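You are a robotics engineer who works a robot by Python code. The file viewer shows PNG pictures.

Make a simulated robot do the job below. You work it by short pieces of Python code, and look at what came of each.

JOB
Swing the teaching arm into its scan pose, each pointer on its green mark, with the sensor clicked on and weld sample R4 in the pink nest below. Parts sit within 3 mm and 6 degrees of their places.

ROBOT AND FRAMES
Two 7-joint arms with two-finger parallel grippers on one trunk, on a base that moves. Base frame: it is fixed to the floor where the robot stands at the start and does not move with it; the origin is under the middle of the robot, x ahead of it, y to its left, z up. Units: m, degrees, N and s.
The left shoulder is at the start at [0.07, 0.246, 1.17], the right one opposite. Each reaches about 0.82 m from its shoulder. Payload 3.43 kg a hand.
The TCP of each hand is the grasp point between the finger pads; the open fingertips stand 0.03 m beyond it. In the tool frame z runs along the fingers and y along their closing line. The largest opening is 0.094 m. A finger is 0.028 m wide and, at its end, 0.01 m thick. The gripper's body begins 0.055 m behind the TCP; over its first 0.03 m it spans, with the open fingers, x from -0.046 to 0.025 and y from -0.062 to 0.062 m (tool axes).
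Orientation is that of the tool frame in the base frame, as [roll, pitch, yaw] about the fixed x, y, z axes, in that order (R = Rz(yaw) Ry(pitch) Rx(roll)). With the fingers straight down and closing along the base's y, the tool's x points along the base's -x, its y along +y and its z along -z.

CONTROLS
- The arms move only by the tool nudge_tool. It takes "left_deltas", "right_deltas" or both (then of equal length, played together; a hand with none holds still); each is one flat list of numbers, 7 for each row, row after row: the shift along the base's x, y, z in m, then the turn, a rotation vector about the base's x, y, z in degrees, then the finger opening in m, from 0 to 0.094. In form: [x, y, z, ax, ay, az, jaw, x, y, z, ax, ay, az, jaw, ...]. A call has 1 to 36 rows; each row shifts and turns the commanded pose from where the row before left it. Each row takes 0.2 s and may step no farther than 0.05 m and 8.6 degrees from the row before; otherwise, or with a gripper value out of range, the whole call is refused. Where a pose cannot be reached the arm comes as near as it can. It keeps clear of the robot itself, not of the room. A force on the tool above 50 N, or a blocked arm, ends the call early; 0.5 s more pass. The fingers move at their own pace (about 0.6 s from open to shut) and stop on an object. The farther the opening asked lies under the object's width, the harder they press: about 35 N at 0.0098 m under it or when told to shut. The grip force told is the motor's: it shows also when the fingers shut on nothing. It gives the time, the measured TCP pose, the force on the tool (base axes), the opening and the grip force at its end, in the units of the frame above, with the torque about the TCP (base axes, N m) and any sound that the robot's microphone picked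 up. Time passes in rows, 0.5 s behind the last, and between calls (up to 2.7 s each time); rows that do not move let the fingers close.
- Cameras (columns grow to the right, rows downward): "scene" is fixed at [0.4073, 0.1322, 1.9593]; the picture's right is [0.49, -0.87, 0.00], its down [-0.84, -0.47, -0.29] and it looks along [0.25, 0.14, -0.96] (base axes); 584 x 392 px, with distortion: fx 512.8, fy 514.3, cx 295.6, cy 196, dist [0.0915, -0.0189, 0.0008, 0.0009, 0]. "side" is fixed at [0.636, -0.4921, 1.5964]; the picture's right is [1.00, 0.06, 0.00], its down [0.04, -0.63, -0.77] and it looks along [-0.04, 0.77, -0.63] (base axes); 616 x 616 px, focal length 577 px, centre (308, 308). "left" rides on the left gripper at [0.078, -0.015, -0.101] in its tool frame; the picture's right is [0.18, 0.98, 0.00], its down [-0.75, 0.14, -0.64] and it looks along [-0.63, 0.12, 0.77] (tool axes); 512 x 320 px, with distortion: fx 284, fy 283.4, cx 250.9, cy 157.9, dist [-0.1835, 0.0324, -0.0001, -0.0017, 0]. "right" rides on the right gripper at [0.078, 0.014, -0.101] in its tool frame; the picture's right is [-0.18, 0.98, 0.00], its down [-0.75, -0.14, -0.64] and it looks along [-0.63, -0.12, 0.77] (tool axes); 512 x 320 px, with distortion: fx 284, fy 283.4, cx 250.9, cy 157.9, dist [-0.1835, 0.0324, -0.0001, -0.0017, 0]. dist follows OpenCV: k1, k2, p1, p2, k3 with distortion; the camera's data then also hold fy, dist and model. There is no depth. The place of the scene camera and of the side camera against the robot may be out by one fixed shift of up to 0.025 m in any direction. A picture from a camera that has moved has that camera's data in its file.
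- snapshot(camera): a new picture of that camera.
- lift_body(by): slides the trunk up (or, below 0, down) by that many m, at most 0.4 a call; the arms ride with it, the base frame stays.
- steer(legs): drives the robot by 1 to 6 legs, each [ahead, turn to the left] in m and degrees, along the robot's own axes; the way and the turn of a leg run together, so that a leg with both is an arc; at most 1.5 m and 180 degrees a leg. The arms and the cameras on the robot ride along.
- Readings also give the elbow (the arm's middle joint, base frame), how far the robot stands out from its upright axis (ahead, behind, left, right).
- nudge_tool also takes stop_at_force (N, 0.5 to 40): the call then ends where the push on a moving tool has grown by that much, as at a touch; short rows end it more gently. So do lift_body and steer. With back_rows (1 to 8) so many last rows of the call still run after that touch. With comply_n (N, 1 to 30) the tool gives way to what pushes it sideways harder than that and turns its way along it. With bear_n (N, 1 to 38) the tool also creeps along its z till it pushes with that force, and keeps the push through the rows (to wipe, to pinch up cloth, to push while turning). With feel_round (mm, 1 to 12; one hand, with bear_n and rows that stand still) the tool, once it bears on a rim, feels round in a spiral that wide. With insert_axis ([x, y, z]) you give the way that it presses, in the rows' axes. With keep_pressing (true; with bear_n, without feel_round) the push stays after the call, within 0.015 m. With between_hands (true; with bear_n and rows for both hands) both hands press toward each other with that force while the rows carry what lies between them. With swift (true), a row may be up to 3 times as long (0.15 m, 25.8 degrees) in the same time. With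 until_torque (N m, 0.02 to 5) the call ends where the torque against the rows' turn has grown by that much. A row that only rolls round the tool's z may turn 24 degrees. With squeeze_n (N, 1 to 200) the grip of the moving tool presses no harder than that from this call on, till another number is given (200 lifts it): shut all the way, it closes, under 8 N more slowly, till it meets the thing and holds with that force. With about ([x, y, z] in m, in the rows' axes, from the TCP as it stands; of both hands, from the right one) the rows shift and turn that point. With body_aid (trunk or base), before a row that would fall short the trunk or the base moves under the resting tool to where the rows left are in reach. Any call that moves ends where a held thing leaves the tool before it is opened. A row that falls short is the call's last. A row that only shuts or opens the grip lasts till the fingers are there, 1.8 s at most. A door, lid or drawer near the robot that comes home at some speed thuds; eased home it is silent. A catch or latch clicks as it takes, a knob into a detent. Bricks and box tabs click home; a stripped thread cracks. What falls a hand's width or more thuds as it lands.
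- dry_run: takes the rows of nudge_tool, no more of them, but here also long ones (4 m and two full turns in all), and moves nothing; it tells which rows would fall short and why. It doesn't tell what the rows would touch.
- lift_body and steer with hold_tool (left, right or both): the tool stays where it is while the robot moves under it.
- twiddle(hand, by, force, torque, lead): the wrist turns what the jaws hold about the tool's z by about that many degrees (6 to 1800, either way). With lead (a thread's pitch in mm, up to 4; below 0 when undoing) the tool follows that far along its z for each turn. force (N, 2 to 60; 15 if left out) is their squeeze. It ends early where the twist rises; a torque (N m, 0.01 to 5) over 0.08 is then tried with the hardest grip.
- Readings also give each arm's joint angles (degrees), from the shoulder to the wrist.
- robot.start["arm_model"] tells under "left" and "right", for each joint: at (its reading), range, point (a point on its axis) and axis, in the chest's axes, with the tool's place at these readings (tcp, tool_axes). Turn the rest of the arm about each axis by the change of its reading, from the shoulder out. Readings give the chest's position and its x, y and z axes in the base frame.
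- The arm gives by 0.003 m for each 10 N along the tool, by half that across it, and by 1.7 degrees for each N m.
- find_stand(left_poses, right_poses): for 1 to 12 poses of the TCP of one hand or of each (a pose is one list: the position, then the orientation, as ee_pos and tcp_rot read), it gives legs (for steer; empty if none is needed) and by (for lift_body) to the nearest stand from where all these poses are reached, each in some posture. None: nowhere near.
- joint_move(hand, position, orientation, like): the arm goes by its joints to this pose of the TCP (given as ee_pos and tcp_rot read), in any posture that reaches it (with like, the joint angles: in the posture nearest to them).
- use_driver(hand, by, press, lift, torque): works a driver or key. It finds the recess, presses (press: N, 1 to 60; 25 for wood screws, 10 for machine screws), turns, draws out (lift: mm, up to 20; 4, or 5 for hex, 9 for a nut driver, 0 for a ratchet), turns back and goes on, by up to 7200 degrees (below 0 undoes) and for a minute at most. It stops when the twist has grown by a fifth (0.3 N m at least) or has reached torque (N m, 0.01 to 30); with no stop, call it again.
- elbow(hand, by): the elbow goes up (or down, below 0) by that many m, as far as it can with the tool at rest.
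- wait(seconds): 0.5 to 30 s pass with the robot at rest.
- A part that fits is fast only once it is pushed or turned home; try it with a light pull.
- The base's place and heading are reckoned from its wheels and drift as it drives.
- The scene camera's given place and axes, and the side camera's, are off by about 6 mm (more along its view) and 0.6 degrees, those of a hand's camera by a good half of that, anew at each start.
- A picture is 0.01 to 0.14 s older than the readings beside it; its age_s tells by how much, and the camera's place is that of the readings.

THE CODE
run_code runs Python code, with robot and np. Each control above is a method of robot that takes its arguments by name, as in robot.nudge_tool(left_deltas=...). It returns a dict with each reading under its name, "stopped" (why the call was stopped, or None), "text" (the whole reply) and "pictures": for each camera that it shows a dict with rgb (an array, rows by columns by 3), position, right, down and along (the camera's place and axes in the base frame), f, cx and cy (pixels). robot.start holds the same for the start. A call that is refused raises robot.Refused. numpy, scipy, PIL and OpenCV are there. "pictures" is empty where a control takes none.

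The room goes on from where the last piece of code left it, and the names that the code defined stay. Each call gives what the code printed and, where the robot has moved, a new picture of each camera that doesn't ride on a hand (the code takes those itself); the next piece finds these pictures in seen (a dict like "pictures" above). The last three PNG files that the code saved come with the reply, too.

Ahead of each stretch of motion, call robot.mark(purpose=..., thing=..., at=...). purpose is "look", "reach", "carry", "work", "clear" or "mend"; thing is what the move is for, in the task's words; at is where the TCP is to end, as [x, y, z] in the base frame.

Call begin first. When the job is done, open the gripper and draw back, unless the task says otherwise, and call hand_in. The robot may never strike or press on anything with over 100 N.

Request:
begin()

```text
The code runs in /workdir/runs/start0.
clock: 0.0
left_ee_pos: [0.4859, 0.3191, 1.129]
left_tcp_rot: [-179.9, 0.1, 179.9]
left_contact_force: [-0.4, -0.1, 0.8]
left_ft_torque: [-0.01, 0.07, -0.03]
left_width: 0.094
left_grasp_force: 0.0
left_joint angles: [163.4, -1.2, -12.5, 100.1, 26.4, -75.5, 7.2]
left_elbow: [0.1804, 0.2448, 1.4374]
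right_ee_pos: [0.3509, -0.0785, 1.2021]
right_tcp_rot: [-179.9, 0.0, 179.8]
right_contact_force: [-0.1, -0.9, -0.7]
right_ft_torque: [0.01, 0.01, 0.0]
right_width: 0.094
right_grasp_force: 0.1
right_joint angles: [145.9, 34.5, 72.0, 113.1, 102.7, 108.1, -143.9]
right_elbow: [0.2195, -0.3845, 1.3737]
trunk travel left (down, up): [-0.75, 0.09]
robot x, y, heading: [0.0003, -0.001, 0.2]
stands out: [0.532, 0.272, 0.382, 0.456]
chest position: [-0.0007, -0.0007, 1.1703]
chest axes: [[1.0, 0.0, -0.0001], [0.0, 1.0, 0.0], [0.0001, 0.0, 1.0]]
at 0 s; pictures: scene, side
```

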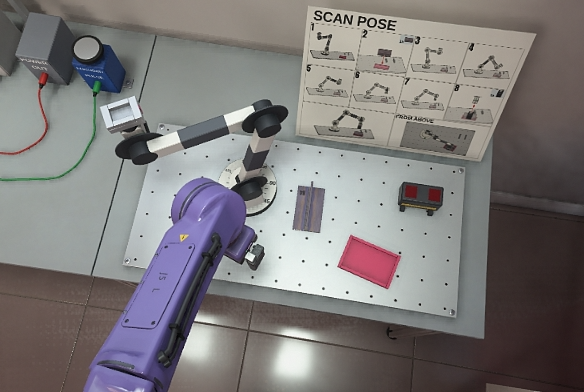

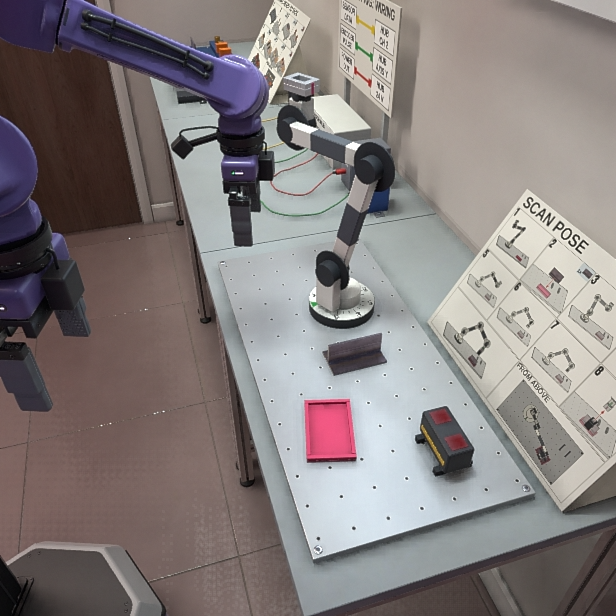

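```python
from PIL import Image
import cv2, os
print(robot.start.keys())
print(robot.start['arm_model'])
P=robot.start['pictures']
for k,v in P.items():
    print(k,{a:b for a,b in v.items() if a!='rgb'})
def save(rgb,name,box=None,s=1):
    im=Image.fromarray(np.asarray(rgb).astype(np.uint8))
    if box: im=im.crop(box)
    if s!=1: im=im.resize((int(im.width*s),int(im.height*s)),Image.BICUBIC)
    im.save(name)
save(P['scene']['rgb'],'a.png',(285,0,545,170),5)
save(P['side']['rgb'],'b.png',(416,180,616,520),4)
L=robot.snapshot(camera='left'); R=robot.snapshot(camera='right')
print(L.keys())
l=L['pictures']['left'];r=R['pictures']['right']
print({a:b for a,b in l.items() if a!='rgb'})
save(np.vstack([l['rgb'],r['rgb']]),'c.png',None,2)
```

```text
dict_keys(['stopped', 'text', 'clock', 'left_ee_pos', 'left_tcp_rot', 'left_contact_force', 'left_ft_torque', 'left_width', 'left_grasp_force', 'left_joint angles', 'left_elbow', 'right_ee_pos', 'right_tcp_rot', 'right_contact_force', 'right_ft_torque', 'right_width', 'right_grasp_force', 'right_joint angles', 'right_elbow', 'trunk travel left (down, up)', 'robot x, y, heading', 'stands out', 'chest position', 'chest axes', 'pictures', 'arm_model'])
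{'left': {'at': [163.41, -1.24, -12.53, 100.05, 26.44, -75.54, 7.18], 'range': [[-66.0, 170.0], [-23.0, 147.0], [-147.0, 147.0], [2.0, 144.0], [-164.0, 164.0], [-164.0, 164.0], [-172.0, 172.0]], 'point': [[0.0699, 0.177, 0.0001], [0.0699, 0.2463, 0.0001], [0.0946, 0.2444, 0.0833], [0.1803, 0.2464, 0.2694], [0.2868, 0.2702, 0.2492], [0.4853, 0.3196, 0.1498], [0.4854, 0.3196, 0.0948]], 'axis': [[0.0, -1.0, 0.0], [-0.9584, 0.0, 0.2854], [-0.2853, 0.0217, -0.9582], [-0.2019, 0.9759, 0.0822], [-0.8727, -0.2174, 0.4371], [-0.1086, -0.8591, 0.5002], [-0.0004, 0.0001, 1.0]], 'slides': [False, False, False, False, False, False, False], 'tcp': [0.4854, 0.3196, -0.0402], 'tool_axes': [[-1.0, 0.0002, -0.0004], [0.0002, 1.0, -0.0001], [0.0004, -0.0001, -1.0]]}, 'right': {'at': [145.91, 34.53, 72.05, 113.11, 102.67, 108.13, -143.86], 'range': [[-66.0, 170.0], [-23.0, 147.0], [-147.0, 147.0], [2.0, 144.0], [-164.0, 164.0], [-164.0, 164.0], [-172.0, 172.0]], 'point': [[0.0699, -0.1771, 0.0001], [0.0699, -0.2463, 0.0001], [0.11, -0.2955, 0.0593], [0.2201, -0.3872, 0.2058], [0.2746, -0.2926, 0.2259], [0.35, -0.078, 0.2223], [0.3501, -0.078, 0.1673]], 'axis': [[0.0, -1.0, 0.0], [0.8283, 0.0, -0.5604], [0.4616, -0.5669, 0.6823], [-0.69, 0.2539, 0.6778], [0.3316, 0.9433, -0.0158], [-0.5088, 0.7007, -0.5002], [0.0011, 0.0007, -1.0]], 'slides': [False, False, False, False, False, False, False], 'tcp': [0.3503, -0.0779, 0.0323], 'tool_axes': [[-1.0, 0.0019, -0.0011], [0.0019, 1.0, 0.0007], [0.0011, 0.0007, -1.0]]}}
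scene {'position': array([0.4073, 0.1322, 1.9593]), 'right': array([ 0.4867, -0.8736,  0.    ]), 'down': array([-0.8373, -0.4665, -0.2852]), 'along': array([ 0.2491,  0.1388, -0.9585]), 'f': 512.8, 'cx': 295.6, 'cy': 196.0, 'fy': 514.3, 'dist': array([ 0.0915, -0.0189,  0.0008,  0.0009,  0.    ]), 'model': 'radial', 'age_s': 0.108}
right {'position': array([ 0.2738, -0.066 ,  1.303 ]), 'right': array([0.1849, 0.9828, 0.002 ]), 'down': array([ 0.7535, -0.1431,  0.6416]), 'along': array([ 0.6309, -0.1171, -0.767 ]), 'f': 284.0, 'cx': 250.9, 'cy': 157.9, 'fy': 283.4, 'dist': array([-1.835e-01,  3.240e-02, -1.000e-04, -1.700e-03,  0.000e+00]), 'model': 'radial', 'age_s': 0.021}
left {'position': array([0.4098, 0.3043, 1.2311]), 'right': array([-0.1829,  0.9832, -0.002 ]), 'down': array([0.7533, 0.1414, 0.6423]), 'along': array([ 0.6318,  0.116 , -0.7665]), 'f': 284.0, 'cx': 250.9, 'cy': 157.9, 'fy': 283.4, 'dist': array([-1.835e-01,  3.240e-02, -1.000e-04, -1.700e-03,  0.000e+00]), 'model': 'radial', 'age_s': 0.044}
side {'position': array([ 0.636 , -0.4921,  1.5964]), 'right': array([0.9984, 0.0558, 0.    ]), 'down': array([ 0.0353, -0.6314, -0.7747]), 'along': array([-0.0433,  0.7735, -0.6323]), 'f': 576.9, 'cx': 308.0, 'cy': 308.0, 'age_s': 0.071}
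dict_keys(['stopped', 'text', 'taken', 'pictures'])
{'position': array([0.4098, 0.3043, 1.2311]), 'right': array([-0.1829,  0.9832, -0.002 ]), 'down': array([0.7533, 0.1414, 0.6423]), 'along': array([ 0.6318,  0.116 , -0.7665]), 'f': 284.0, 'cx': 250.9, 'cy': 157.9, 'fy': 283.4, 'dist': array([-1.835e-01,  3.240e-02, -1.000e-04, -1.700e-03,  0.000e+00]), 'model': 'radial', 'age_s': 0.044}
at 0 s; pictures: a.png, b.png, c.png
```

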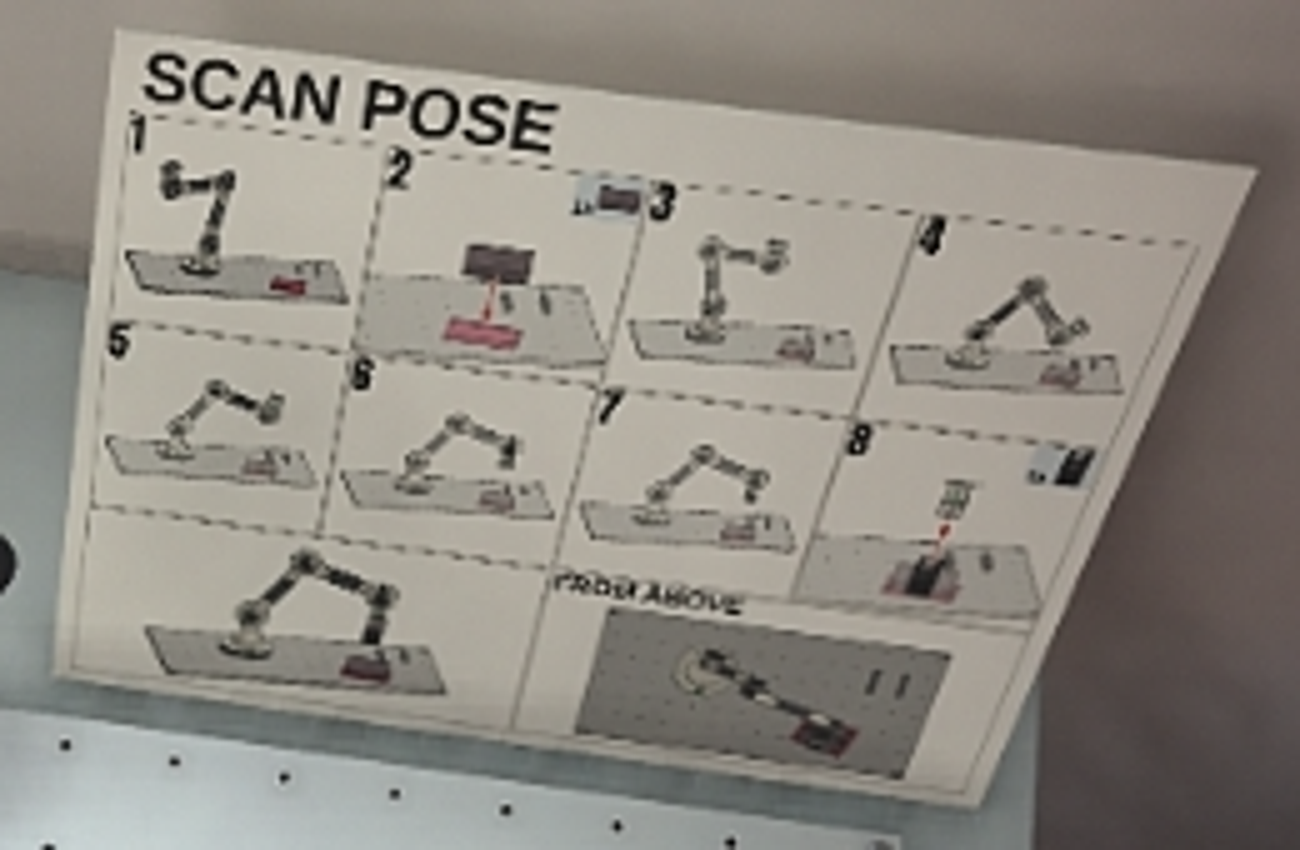

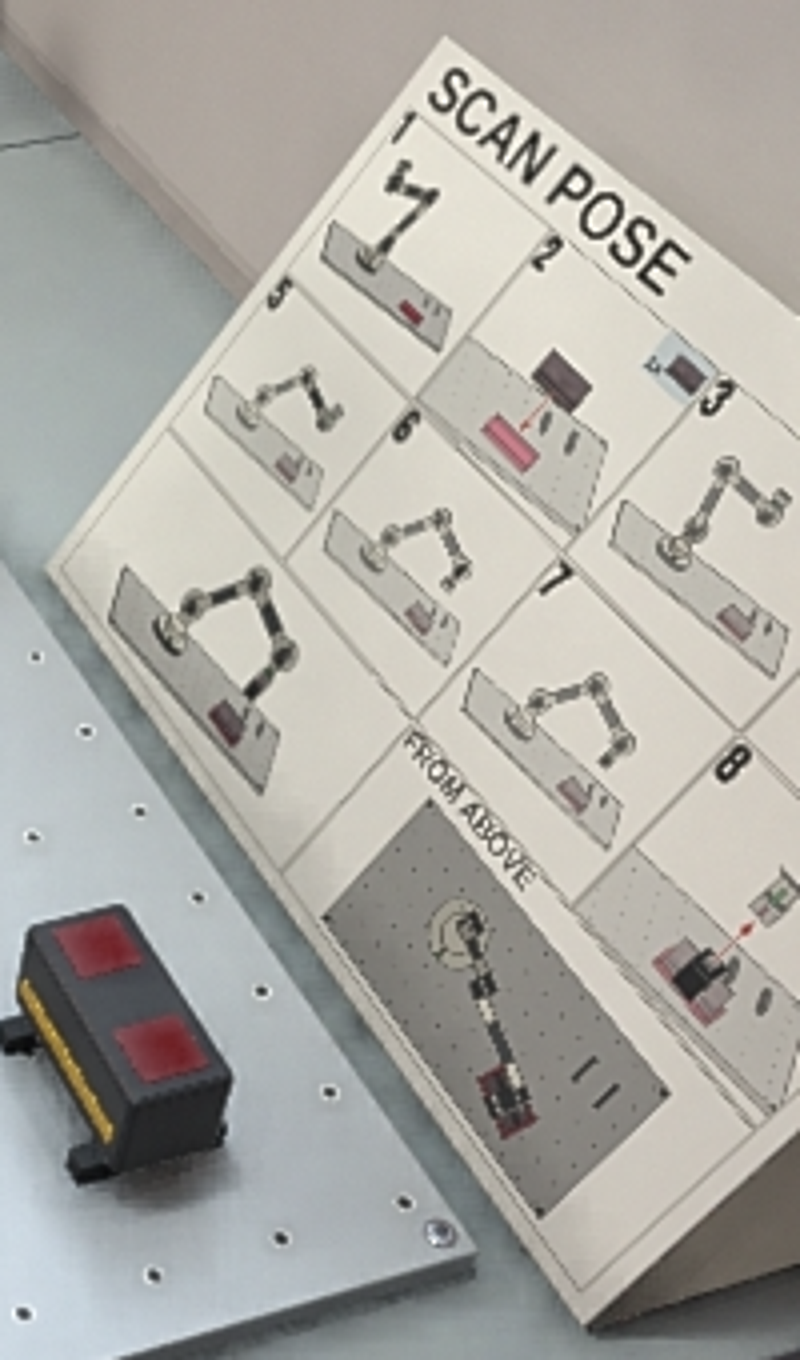

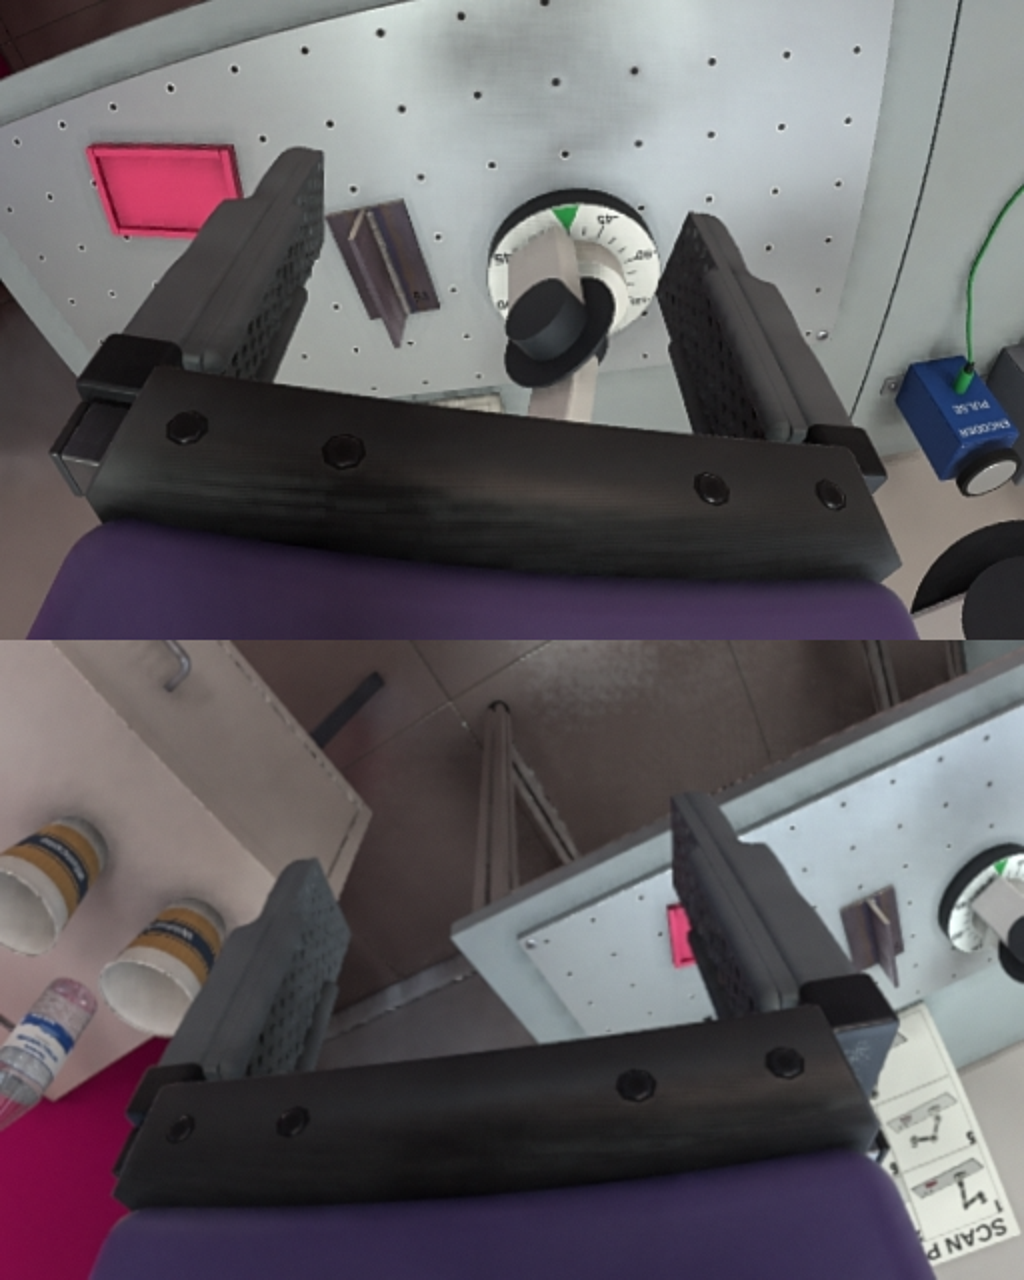

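```python
def snap(cam,n=1):
    ps=[robot.snapshot(camera=cam)['pictures'][cam] for i in range(n)]
    p=dict(ps[-1]); p['rgb']=np.mean([q['rgb'].astype(float) for q in ps],0).clip(0,255)
    return p
sc0=snap('scene',8); sd0=snap('side',8); l0=snap('left',8); r0=snap('right',8)
save(sc0['rgb'],'a.png',(90,80,330,240),6)
save(sd0['rgb'],'b.png',(250,55,420,335),5)
save(sd0['rgb'],'c.png',(290,320,500,490),6)
```

```text
at 0 s; pictures: a.png, b.png, c.png
```

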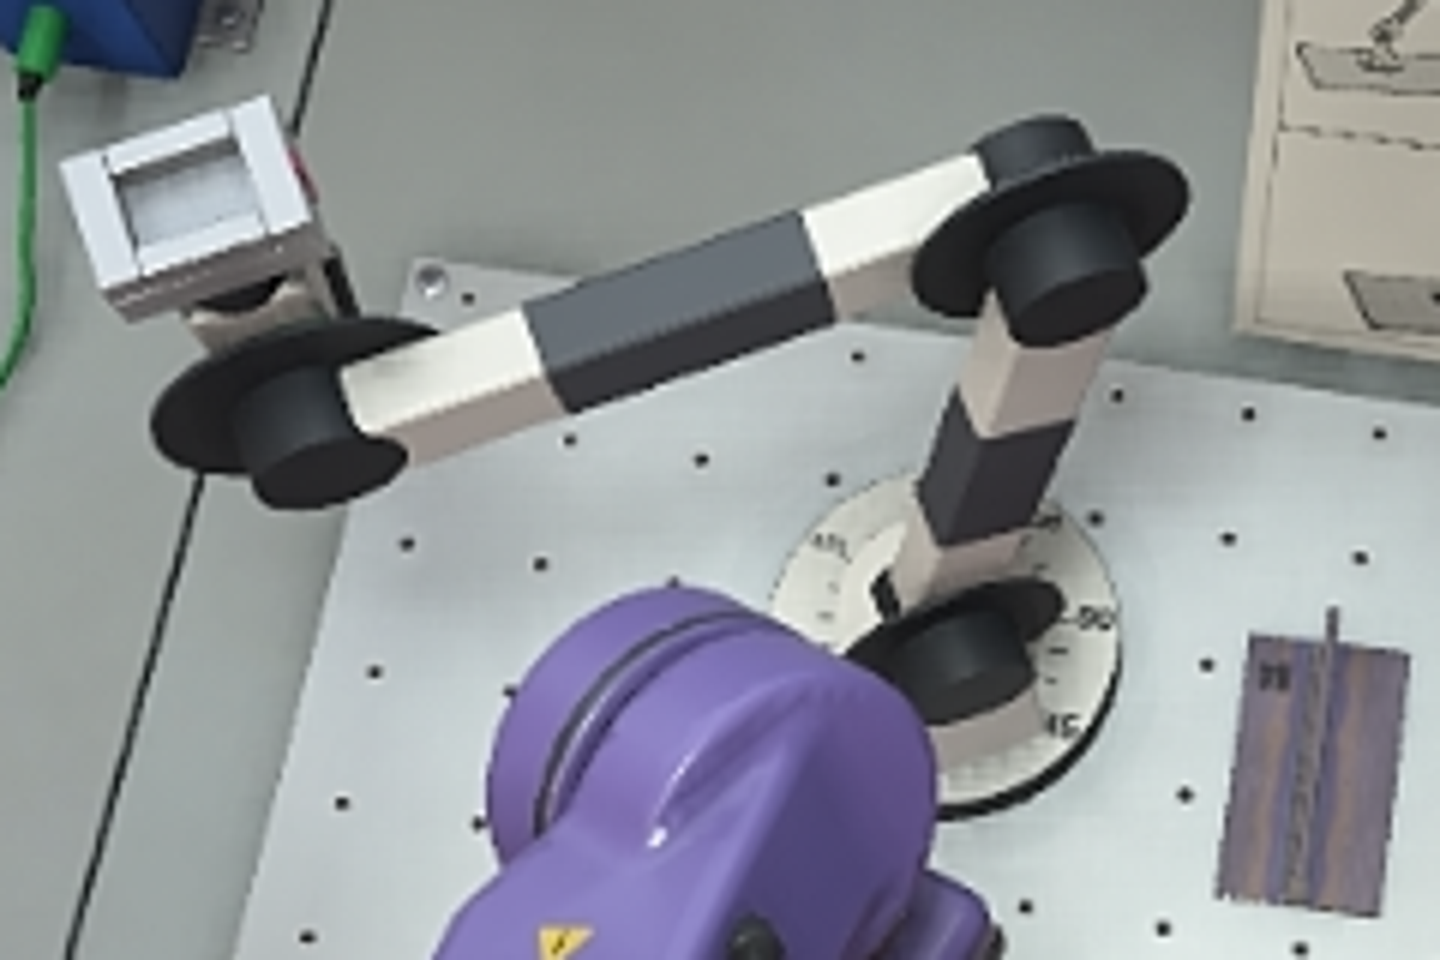

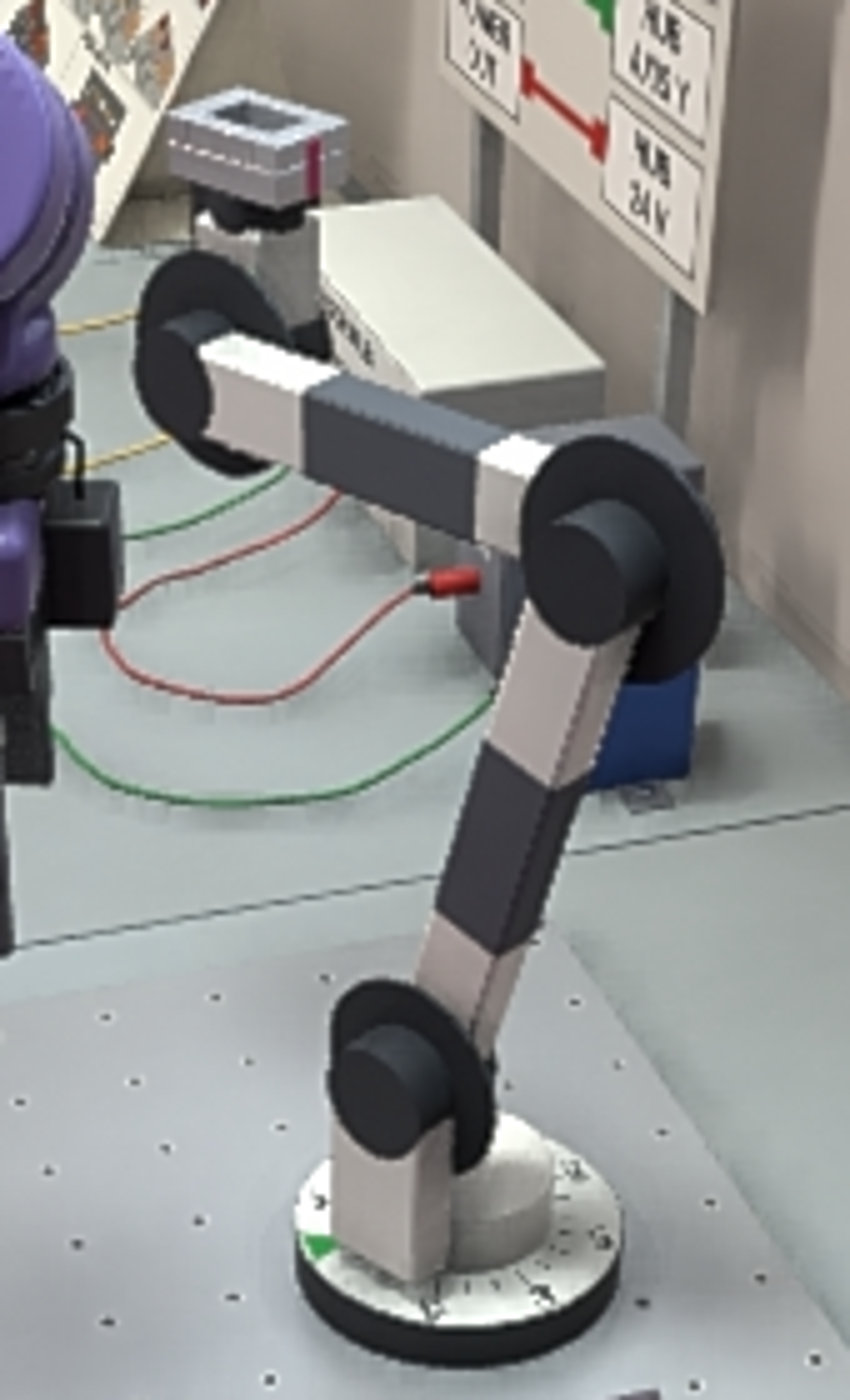

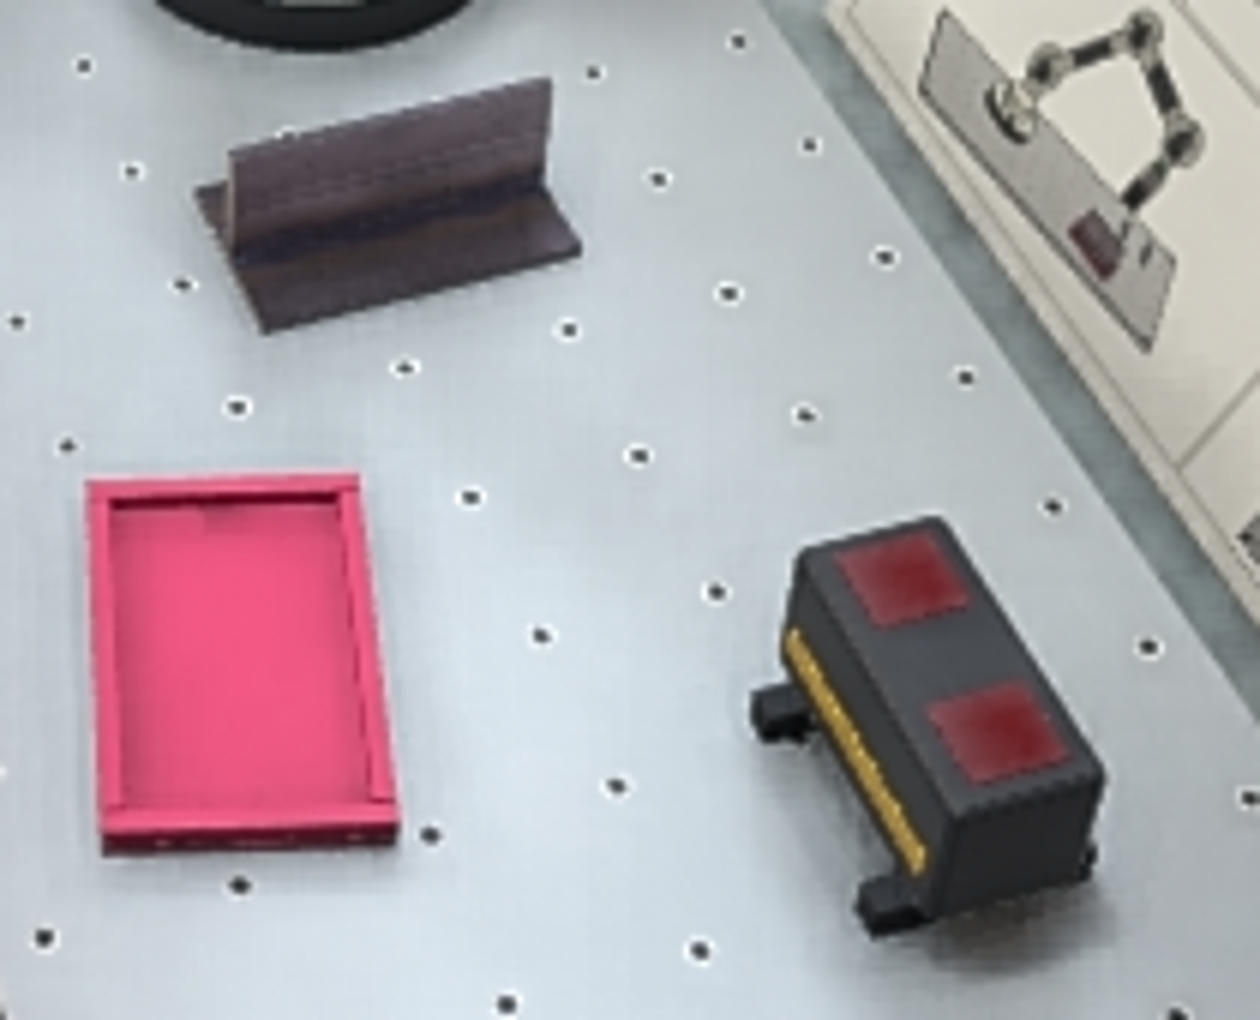

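```python
from scipy.spatial.transform import Rotation as Rot
from scipy.optimize import least_squares
from scipy import ndimage as ndi
def camK(p):
    return np.array([[p['f'],0,p['cx']],[0,p.get('fy',p['f']),p['cy']],[0,0,1.]]), np.array(p.get('dist',np.zeros(5)),float)
def camR(p):
    M=np.array([p['right'],p['down'],p['along']],float).T
    U,S,Vt=np.linalg.svd(M); return U@Vt
def proj(p,X):
    X=np.atleast_2d(np.array(X,float)); K,d=camK(p)
    c=(X-p['position'])@camR(p)
    x=c[:,0]/c[:,2]; y=c[:,1]/c[:,2]; r2=x*x+y*y
    k=1+d[0]*r2+d[1]*r2**2+d[4]*r2**3
    xd=x*k+2*d[2]*x*y+d[3]*(r2+2*x*x); yd=y*k+d[2]*(r2+2*y*y)+2*d[3]*x*y
    return np.c_[K[0,0]*xd+K[0,2],K[1,1]*yd+K[1,2]]
def ray(p,uv):
    K,d=camK(p); uv=np.atleast_2d(np.array(uv,float))
    n=cv2.undistortPointsIter(uv.reshape(-1,1,2),K,d,None,None,(cv2.TERM_CRITERIA_COUNT|cv2.TERM_CRITERIA_EPS,100,1e-10)).reshape(-1,2)
    v=np.c_[n,np.ones(len(n))]@camR(p).T
    return v/np.linalg.norm(v,axis=1)[:,None]
def onz(p,uv,z):
    v=ray(p,uv); t=(z-p['position'][2])/v[:,2]
    return p['position']+v*t[:,None]
def tri(obs):
    A=np.zeros((3,3));b=np.zeros(3)
    for p,uv in obs:
        v=ray(p,uv)[0]; M=np.eye(3)-np.outer(v,v); A+=M; b+=M@p['position']
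    X=np.linalg.solve(A,b)
    return X,[np.round(proj(p,X)[0]-uv,1) for p,uv in obs]
def cuv(uv,box,s): # from crop coords to pixel-centre coords
    uv=np.array(uv,float); return (uv+0.5)/s-0.5+np.array(box[:2])
np.set_printoptions(precision=4,suppress=True,linewidth=160)
# board's corner screws
print(tri([(sc0,(161.3,126.5)),(l0,(411,167))]))
print(tri([(sc0,(127,261.5)),(sd0,(222.5,263))]))
print(tri([(sc0,(452,312)),(sd0,(318,549)),(r0,(265,152))]))
print(tri([(sc0,(461,170)),(sd0,(526,488))]))
def blobs(p,s1=1.0,s2=2.5,th=8):
    g=np.asarray(p['rgb'],float).mean(2)
    d=ndi.gaussian_filter(g,s2)-ndi.gaussian_filter(g,s1)
    m=(d==ndi.maximum_filter(d,7))&(d>th)
    out=[]
    for y,x in zip(*np.nonzero(m)):
        if y<6 or x<6 or y>g.shape[0]-7 or x>g.shape[1]-7: continue
        ring=[g[int(round(y+5*np.sin(a))),int(round(x+5*np.cos(a)))] for a in np.linspace(0,2*np.pi,16,endpoint=False)]
        if np.ptp(ring)>30 or np.mean(ring)<110: continue
        dx=(d[y,x-1]-d[y,x+1])/(2*(d[y,x-1]-2*d[y,x]+d[y,x+1])); dy=(d[y-1,x]-d[y+1,x])/(2*(d[y-1,x]-2*d[y,x]+d[y+1,x]))
        out.append((x+dx,y+dy))
    return np.array(out)
B={k:blobs(p,th=4) for k,p in dict(sc=sc0,sd=sd0,l=l0,r=r0).items()}
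print({k:len(v) for k,v in B.items()})
```

```text
(array([0.681 , 0.6463, 0.8677]), [array([-3.3,  0.6]), array([-3.8,  1.4])])
(array([0.3921, 0.5281, 0.8798]), [array([ 0.1, -0.4]), array([-0.4,  0.1])])
(array([ 0.6273, -0.1056,  0.8681]), [array([-3.2,  0.1]), array([-0.2,  1.9]), array([-1.2,  2.4])])
(array([ 0.9189, -0.0014,  0.8785]), [array([ 0.1, -0.2]), array([-0.3,  0.1])])
{'sc': 79, 'sd': 153, 'l': 53, 'r': 47}
at 0 s; pictures: none, as the robot has not moved
```

```python
c0=np.array([0.3921,0.5281]); c1=np.array([0.6273,-0.1056]); 
eu=(c1-c0)/np.linalg.norm(c1-c0); ev=np.array([-eu[1],eu[0]])
print(eu,ev,np.degrees(np.arctan2(ev[1],ev[0])))
img=np.full((900,1500,3),255,np.uint8)
cams0=dict(sc=sc0,sd=sd0,l=l0,r=r0)
cols=dict(sc=(255,0,0),sd=(0,160,0),l=(0,0,255),r=(0,0,0))
for k,p in cams0.items():
    W=onz(p,B[k],0.875)[:,:2]-c0
    for w in W:
        u,v=w@eu,w@ev
        cv2.circle(img,(int(100+u*1800),int(780-v*1800)),4,cols[k],-1)
save(img,'a.png')
```

```text
[ 0.348  -0.9375] [0.9375 0.348 ] 20.362586386188855
at 0 s; pictures: a.png
```

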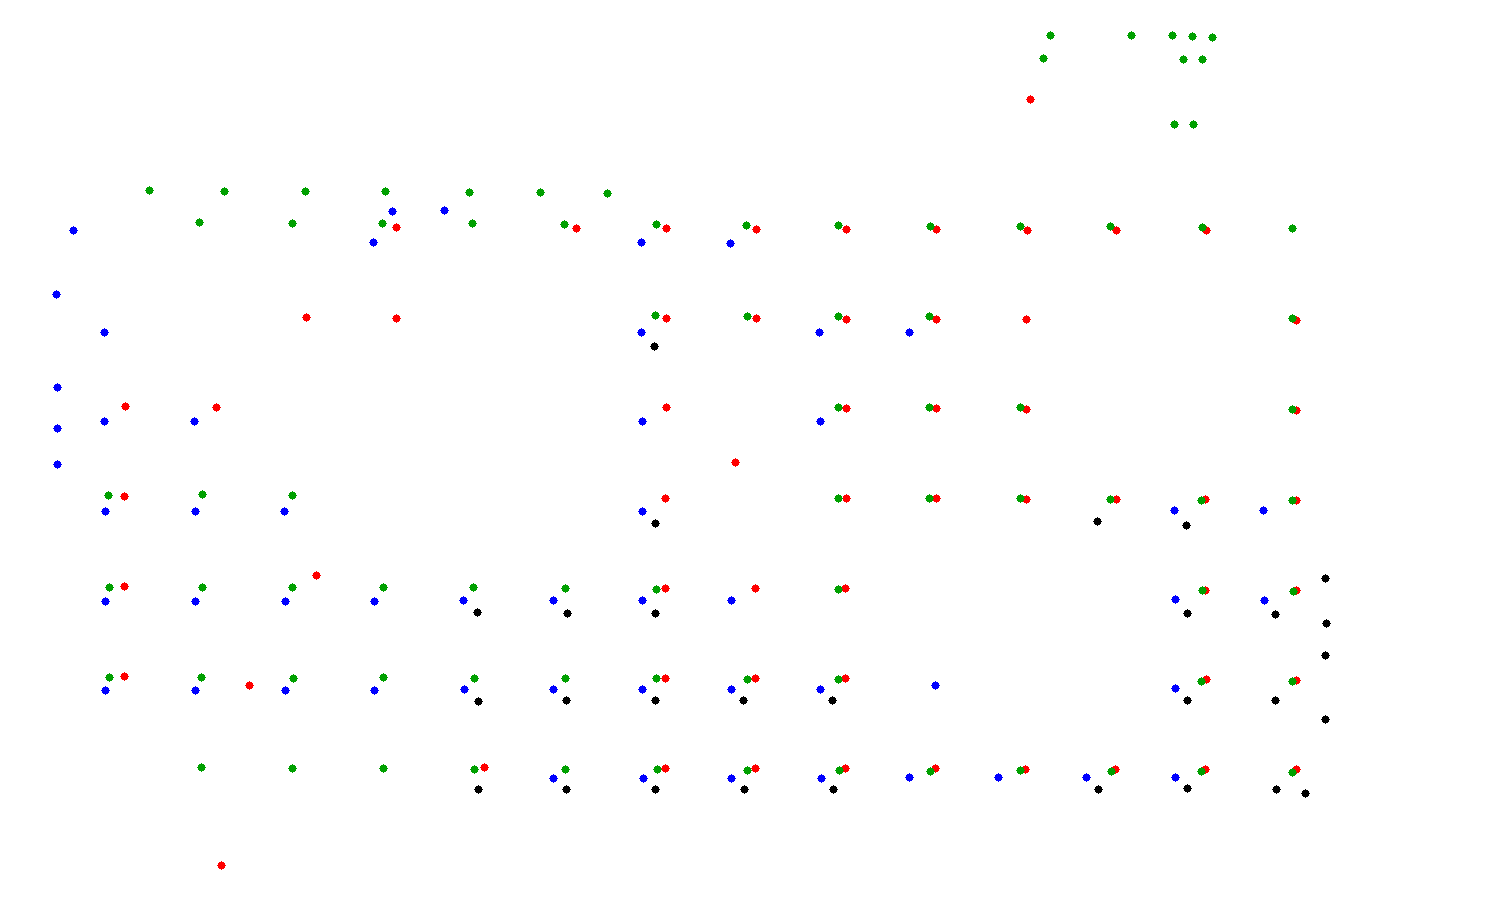

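```python
offs=dict(sc=(0.012,0.007),sd=(0.005,0.006),l=(0.0,0.0),r=(0.005,-0.007))
M={}
for k,p in cams0.items():
    W=onz(p,B[k],0.875)[:,:2]-c0
    uv=np.c_[W@eu,W@ev]-offs[k]
    ij=np.round(uv/0.05); e=np.linalg.norm(uv-ij*0.05,axis=1)
    ok=(e<0.011)&(ij[:,0]>=0)&(ij[:,0]<=13)&(ij[:,1]>=0)&(ij[:,1]<=6)
    M[k]=(np.c_[ij[ok]*0.05,np.zeros(ok.sum())],B[k][ok])
def mkcam(p,pos,Rm):
    q=dict(p); q['position']=np.array(pos); q['right'],q['down'],q['along']=Rm[:,0],Rm[:,1],Rm[:,2]; return q
def adj(p,d):
    return mkcam(p,p['position']+d[:3],Rot.from_rotvec(d[3:6]).as_matrix()@camR(p))
def b2w(g,Xb):
    return np.atleast_2d(Xb)@Rot.from_euler('z',g[3]).as_matrix().T+g[:3]
def res(x):
    g=x[:4]; out=[]
    for i,k in enumerate(cams0):
        d=x[4+6*i:10+6*i]
        out.append(((proj(adj(cams0[k],d),b2w(g,M[k][0]))-M[k][1])/0.25).ravel())
        sp=0.003 if k in 'lr' else 0.02
        out.append(d[:3]/sp); out.append(d[3:]/np.radians(0.3 if k in 'lr' else 0.6))
    return np.concatenate(out)
x0=np.r_[c0,0.875,np.arctan2(eu[1],eu[0]),np.zeros(24)]
s=least_squares(res,x0,loss='soft_l1',f_scale=2,x_scale=0.01)
G=s.x[:4]; print(G,np.degrees(G[3]))
C={}
for i,k in enumerate(cams0):
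    d=s.x[4+6*i:10+6*i]; C[k]=adj(cams0[k],d)
    e=proj(C[k],b2w(G,M[k][0]))-M[k][1]
    print(k,d[:3],np.degrees(d[3:]),len(e),np.median(np.linalg.norm(e,axis=1)),np.abs(e).max())
dsc=s.x[4:10]; dsd=s.x[10:16]
```

```text
[ 0.3939  0.5231  0.8707 -1.2138] -69.545722488815
sc [-0.0163  0.0051 -0.0071] [ 0.0294 -0.4317  0.2457] 54 0.06444236870783418 3.451697737227704
sd [-0.0021  0.0114 -0.0059] [-0.2925  0.1597  0.2465] 65 0.11506313991098881 0.36065267105627186
l [ 0.0004 -0.0011 -0.0014] [-0.2663 -0.0051 -0.1135] 45 0.11642039604186544 0.22941250719066986
r [0.     0.0007 0.0017] [-0.0343 -0.1288  0.0137] 24 0.12054782735025465 0.38788138266681926
at 0 s; pictures: none, as the robot has not moved
```

```python
RB=Rot.from_euler('z',G[3]).as_matrix()
def w2b(X): return (np.atleast_2d(X)-G[:3])@RB
def bw(X): return b2w(G,X)
def ortho(p,o,ex,ey,w,h,ppm):
    xs=np.arange(int(w*ppm))/ppm; ys=np.arange(int(h*ppm))/ppm
    X=np.array(o)[None,None]+xs[None,:,None]*np.array(ex)+ys[:,None,None]*np.array(ey)
    uv=proj(p,X.reshape(-1,3)).reshape(len(ys),len(xs),2).astype(np.float32)
    return cv2.remap(np.asarray(p['rgb'],np.float32),uv[...,0],uv[...,1],cv2.INTER_CUBIC).clip(0,255)
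bs=(285,0,545,170); bd=(416,180,616,520)
TL=tri([(C['sc'],cuv((116,30),bs,5)),(C['sd'],cuv((446,36),bd,4))])
BL=tri([(C['sc'],cuv((54,675),bs,5)),(C['sd'],cuv((46,570),bd,4))])
BR=tri([(C['sc'],cuv((977,808),bs,5)),(C['sd'],cuv((586,1328),bd,4))])
print(TL,BL,BR); print(w2b([TL[0],BL[0],BR[0]]))
ex=BR[0]-BL[0]; w=np.linalg.norm(ex); ex/=w; ey=BL[0]-TL[0]; h=np.linalg.norm(ey); ey/=h
print(w,h); card=(TL[0],ex,ey,w,h)
save(ortho(C['sc'],TL[0],ex,ey,w,h,4000),'a.png')
save(ortho(C['sd'],TL[0],ex,ey,w,h,4000),'b.png')
save(sc0['rgb'],'c.png',(280,165,470,300),7)
```

```text
(array([0.9495, 0.4222, 1.1236]), [array([ 0.1, -0.2]), array([-0.2,  0.1])]) (array([0.81  , 0.3697, 0.8634]), [array([-0. ,  0.1]), array([ 0.1, -0. ])]) (array([ 0.9568, -0.023 ,  0.8626]), [array([ 0.1, -0.1]), array([-0.2,  0.1])])
[[ 0.2887  0.4853  0.2529]
 [ 0.2891  0.3363 -0.0072]
 [ 0.7083  0.3366 -0.0081]]
0.41924033716210624 0.29985402804574557
at 0 s; pictures: a.png, b.png, c.png
```

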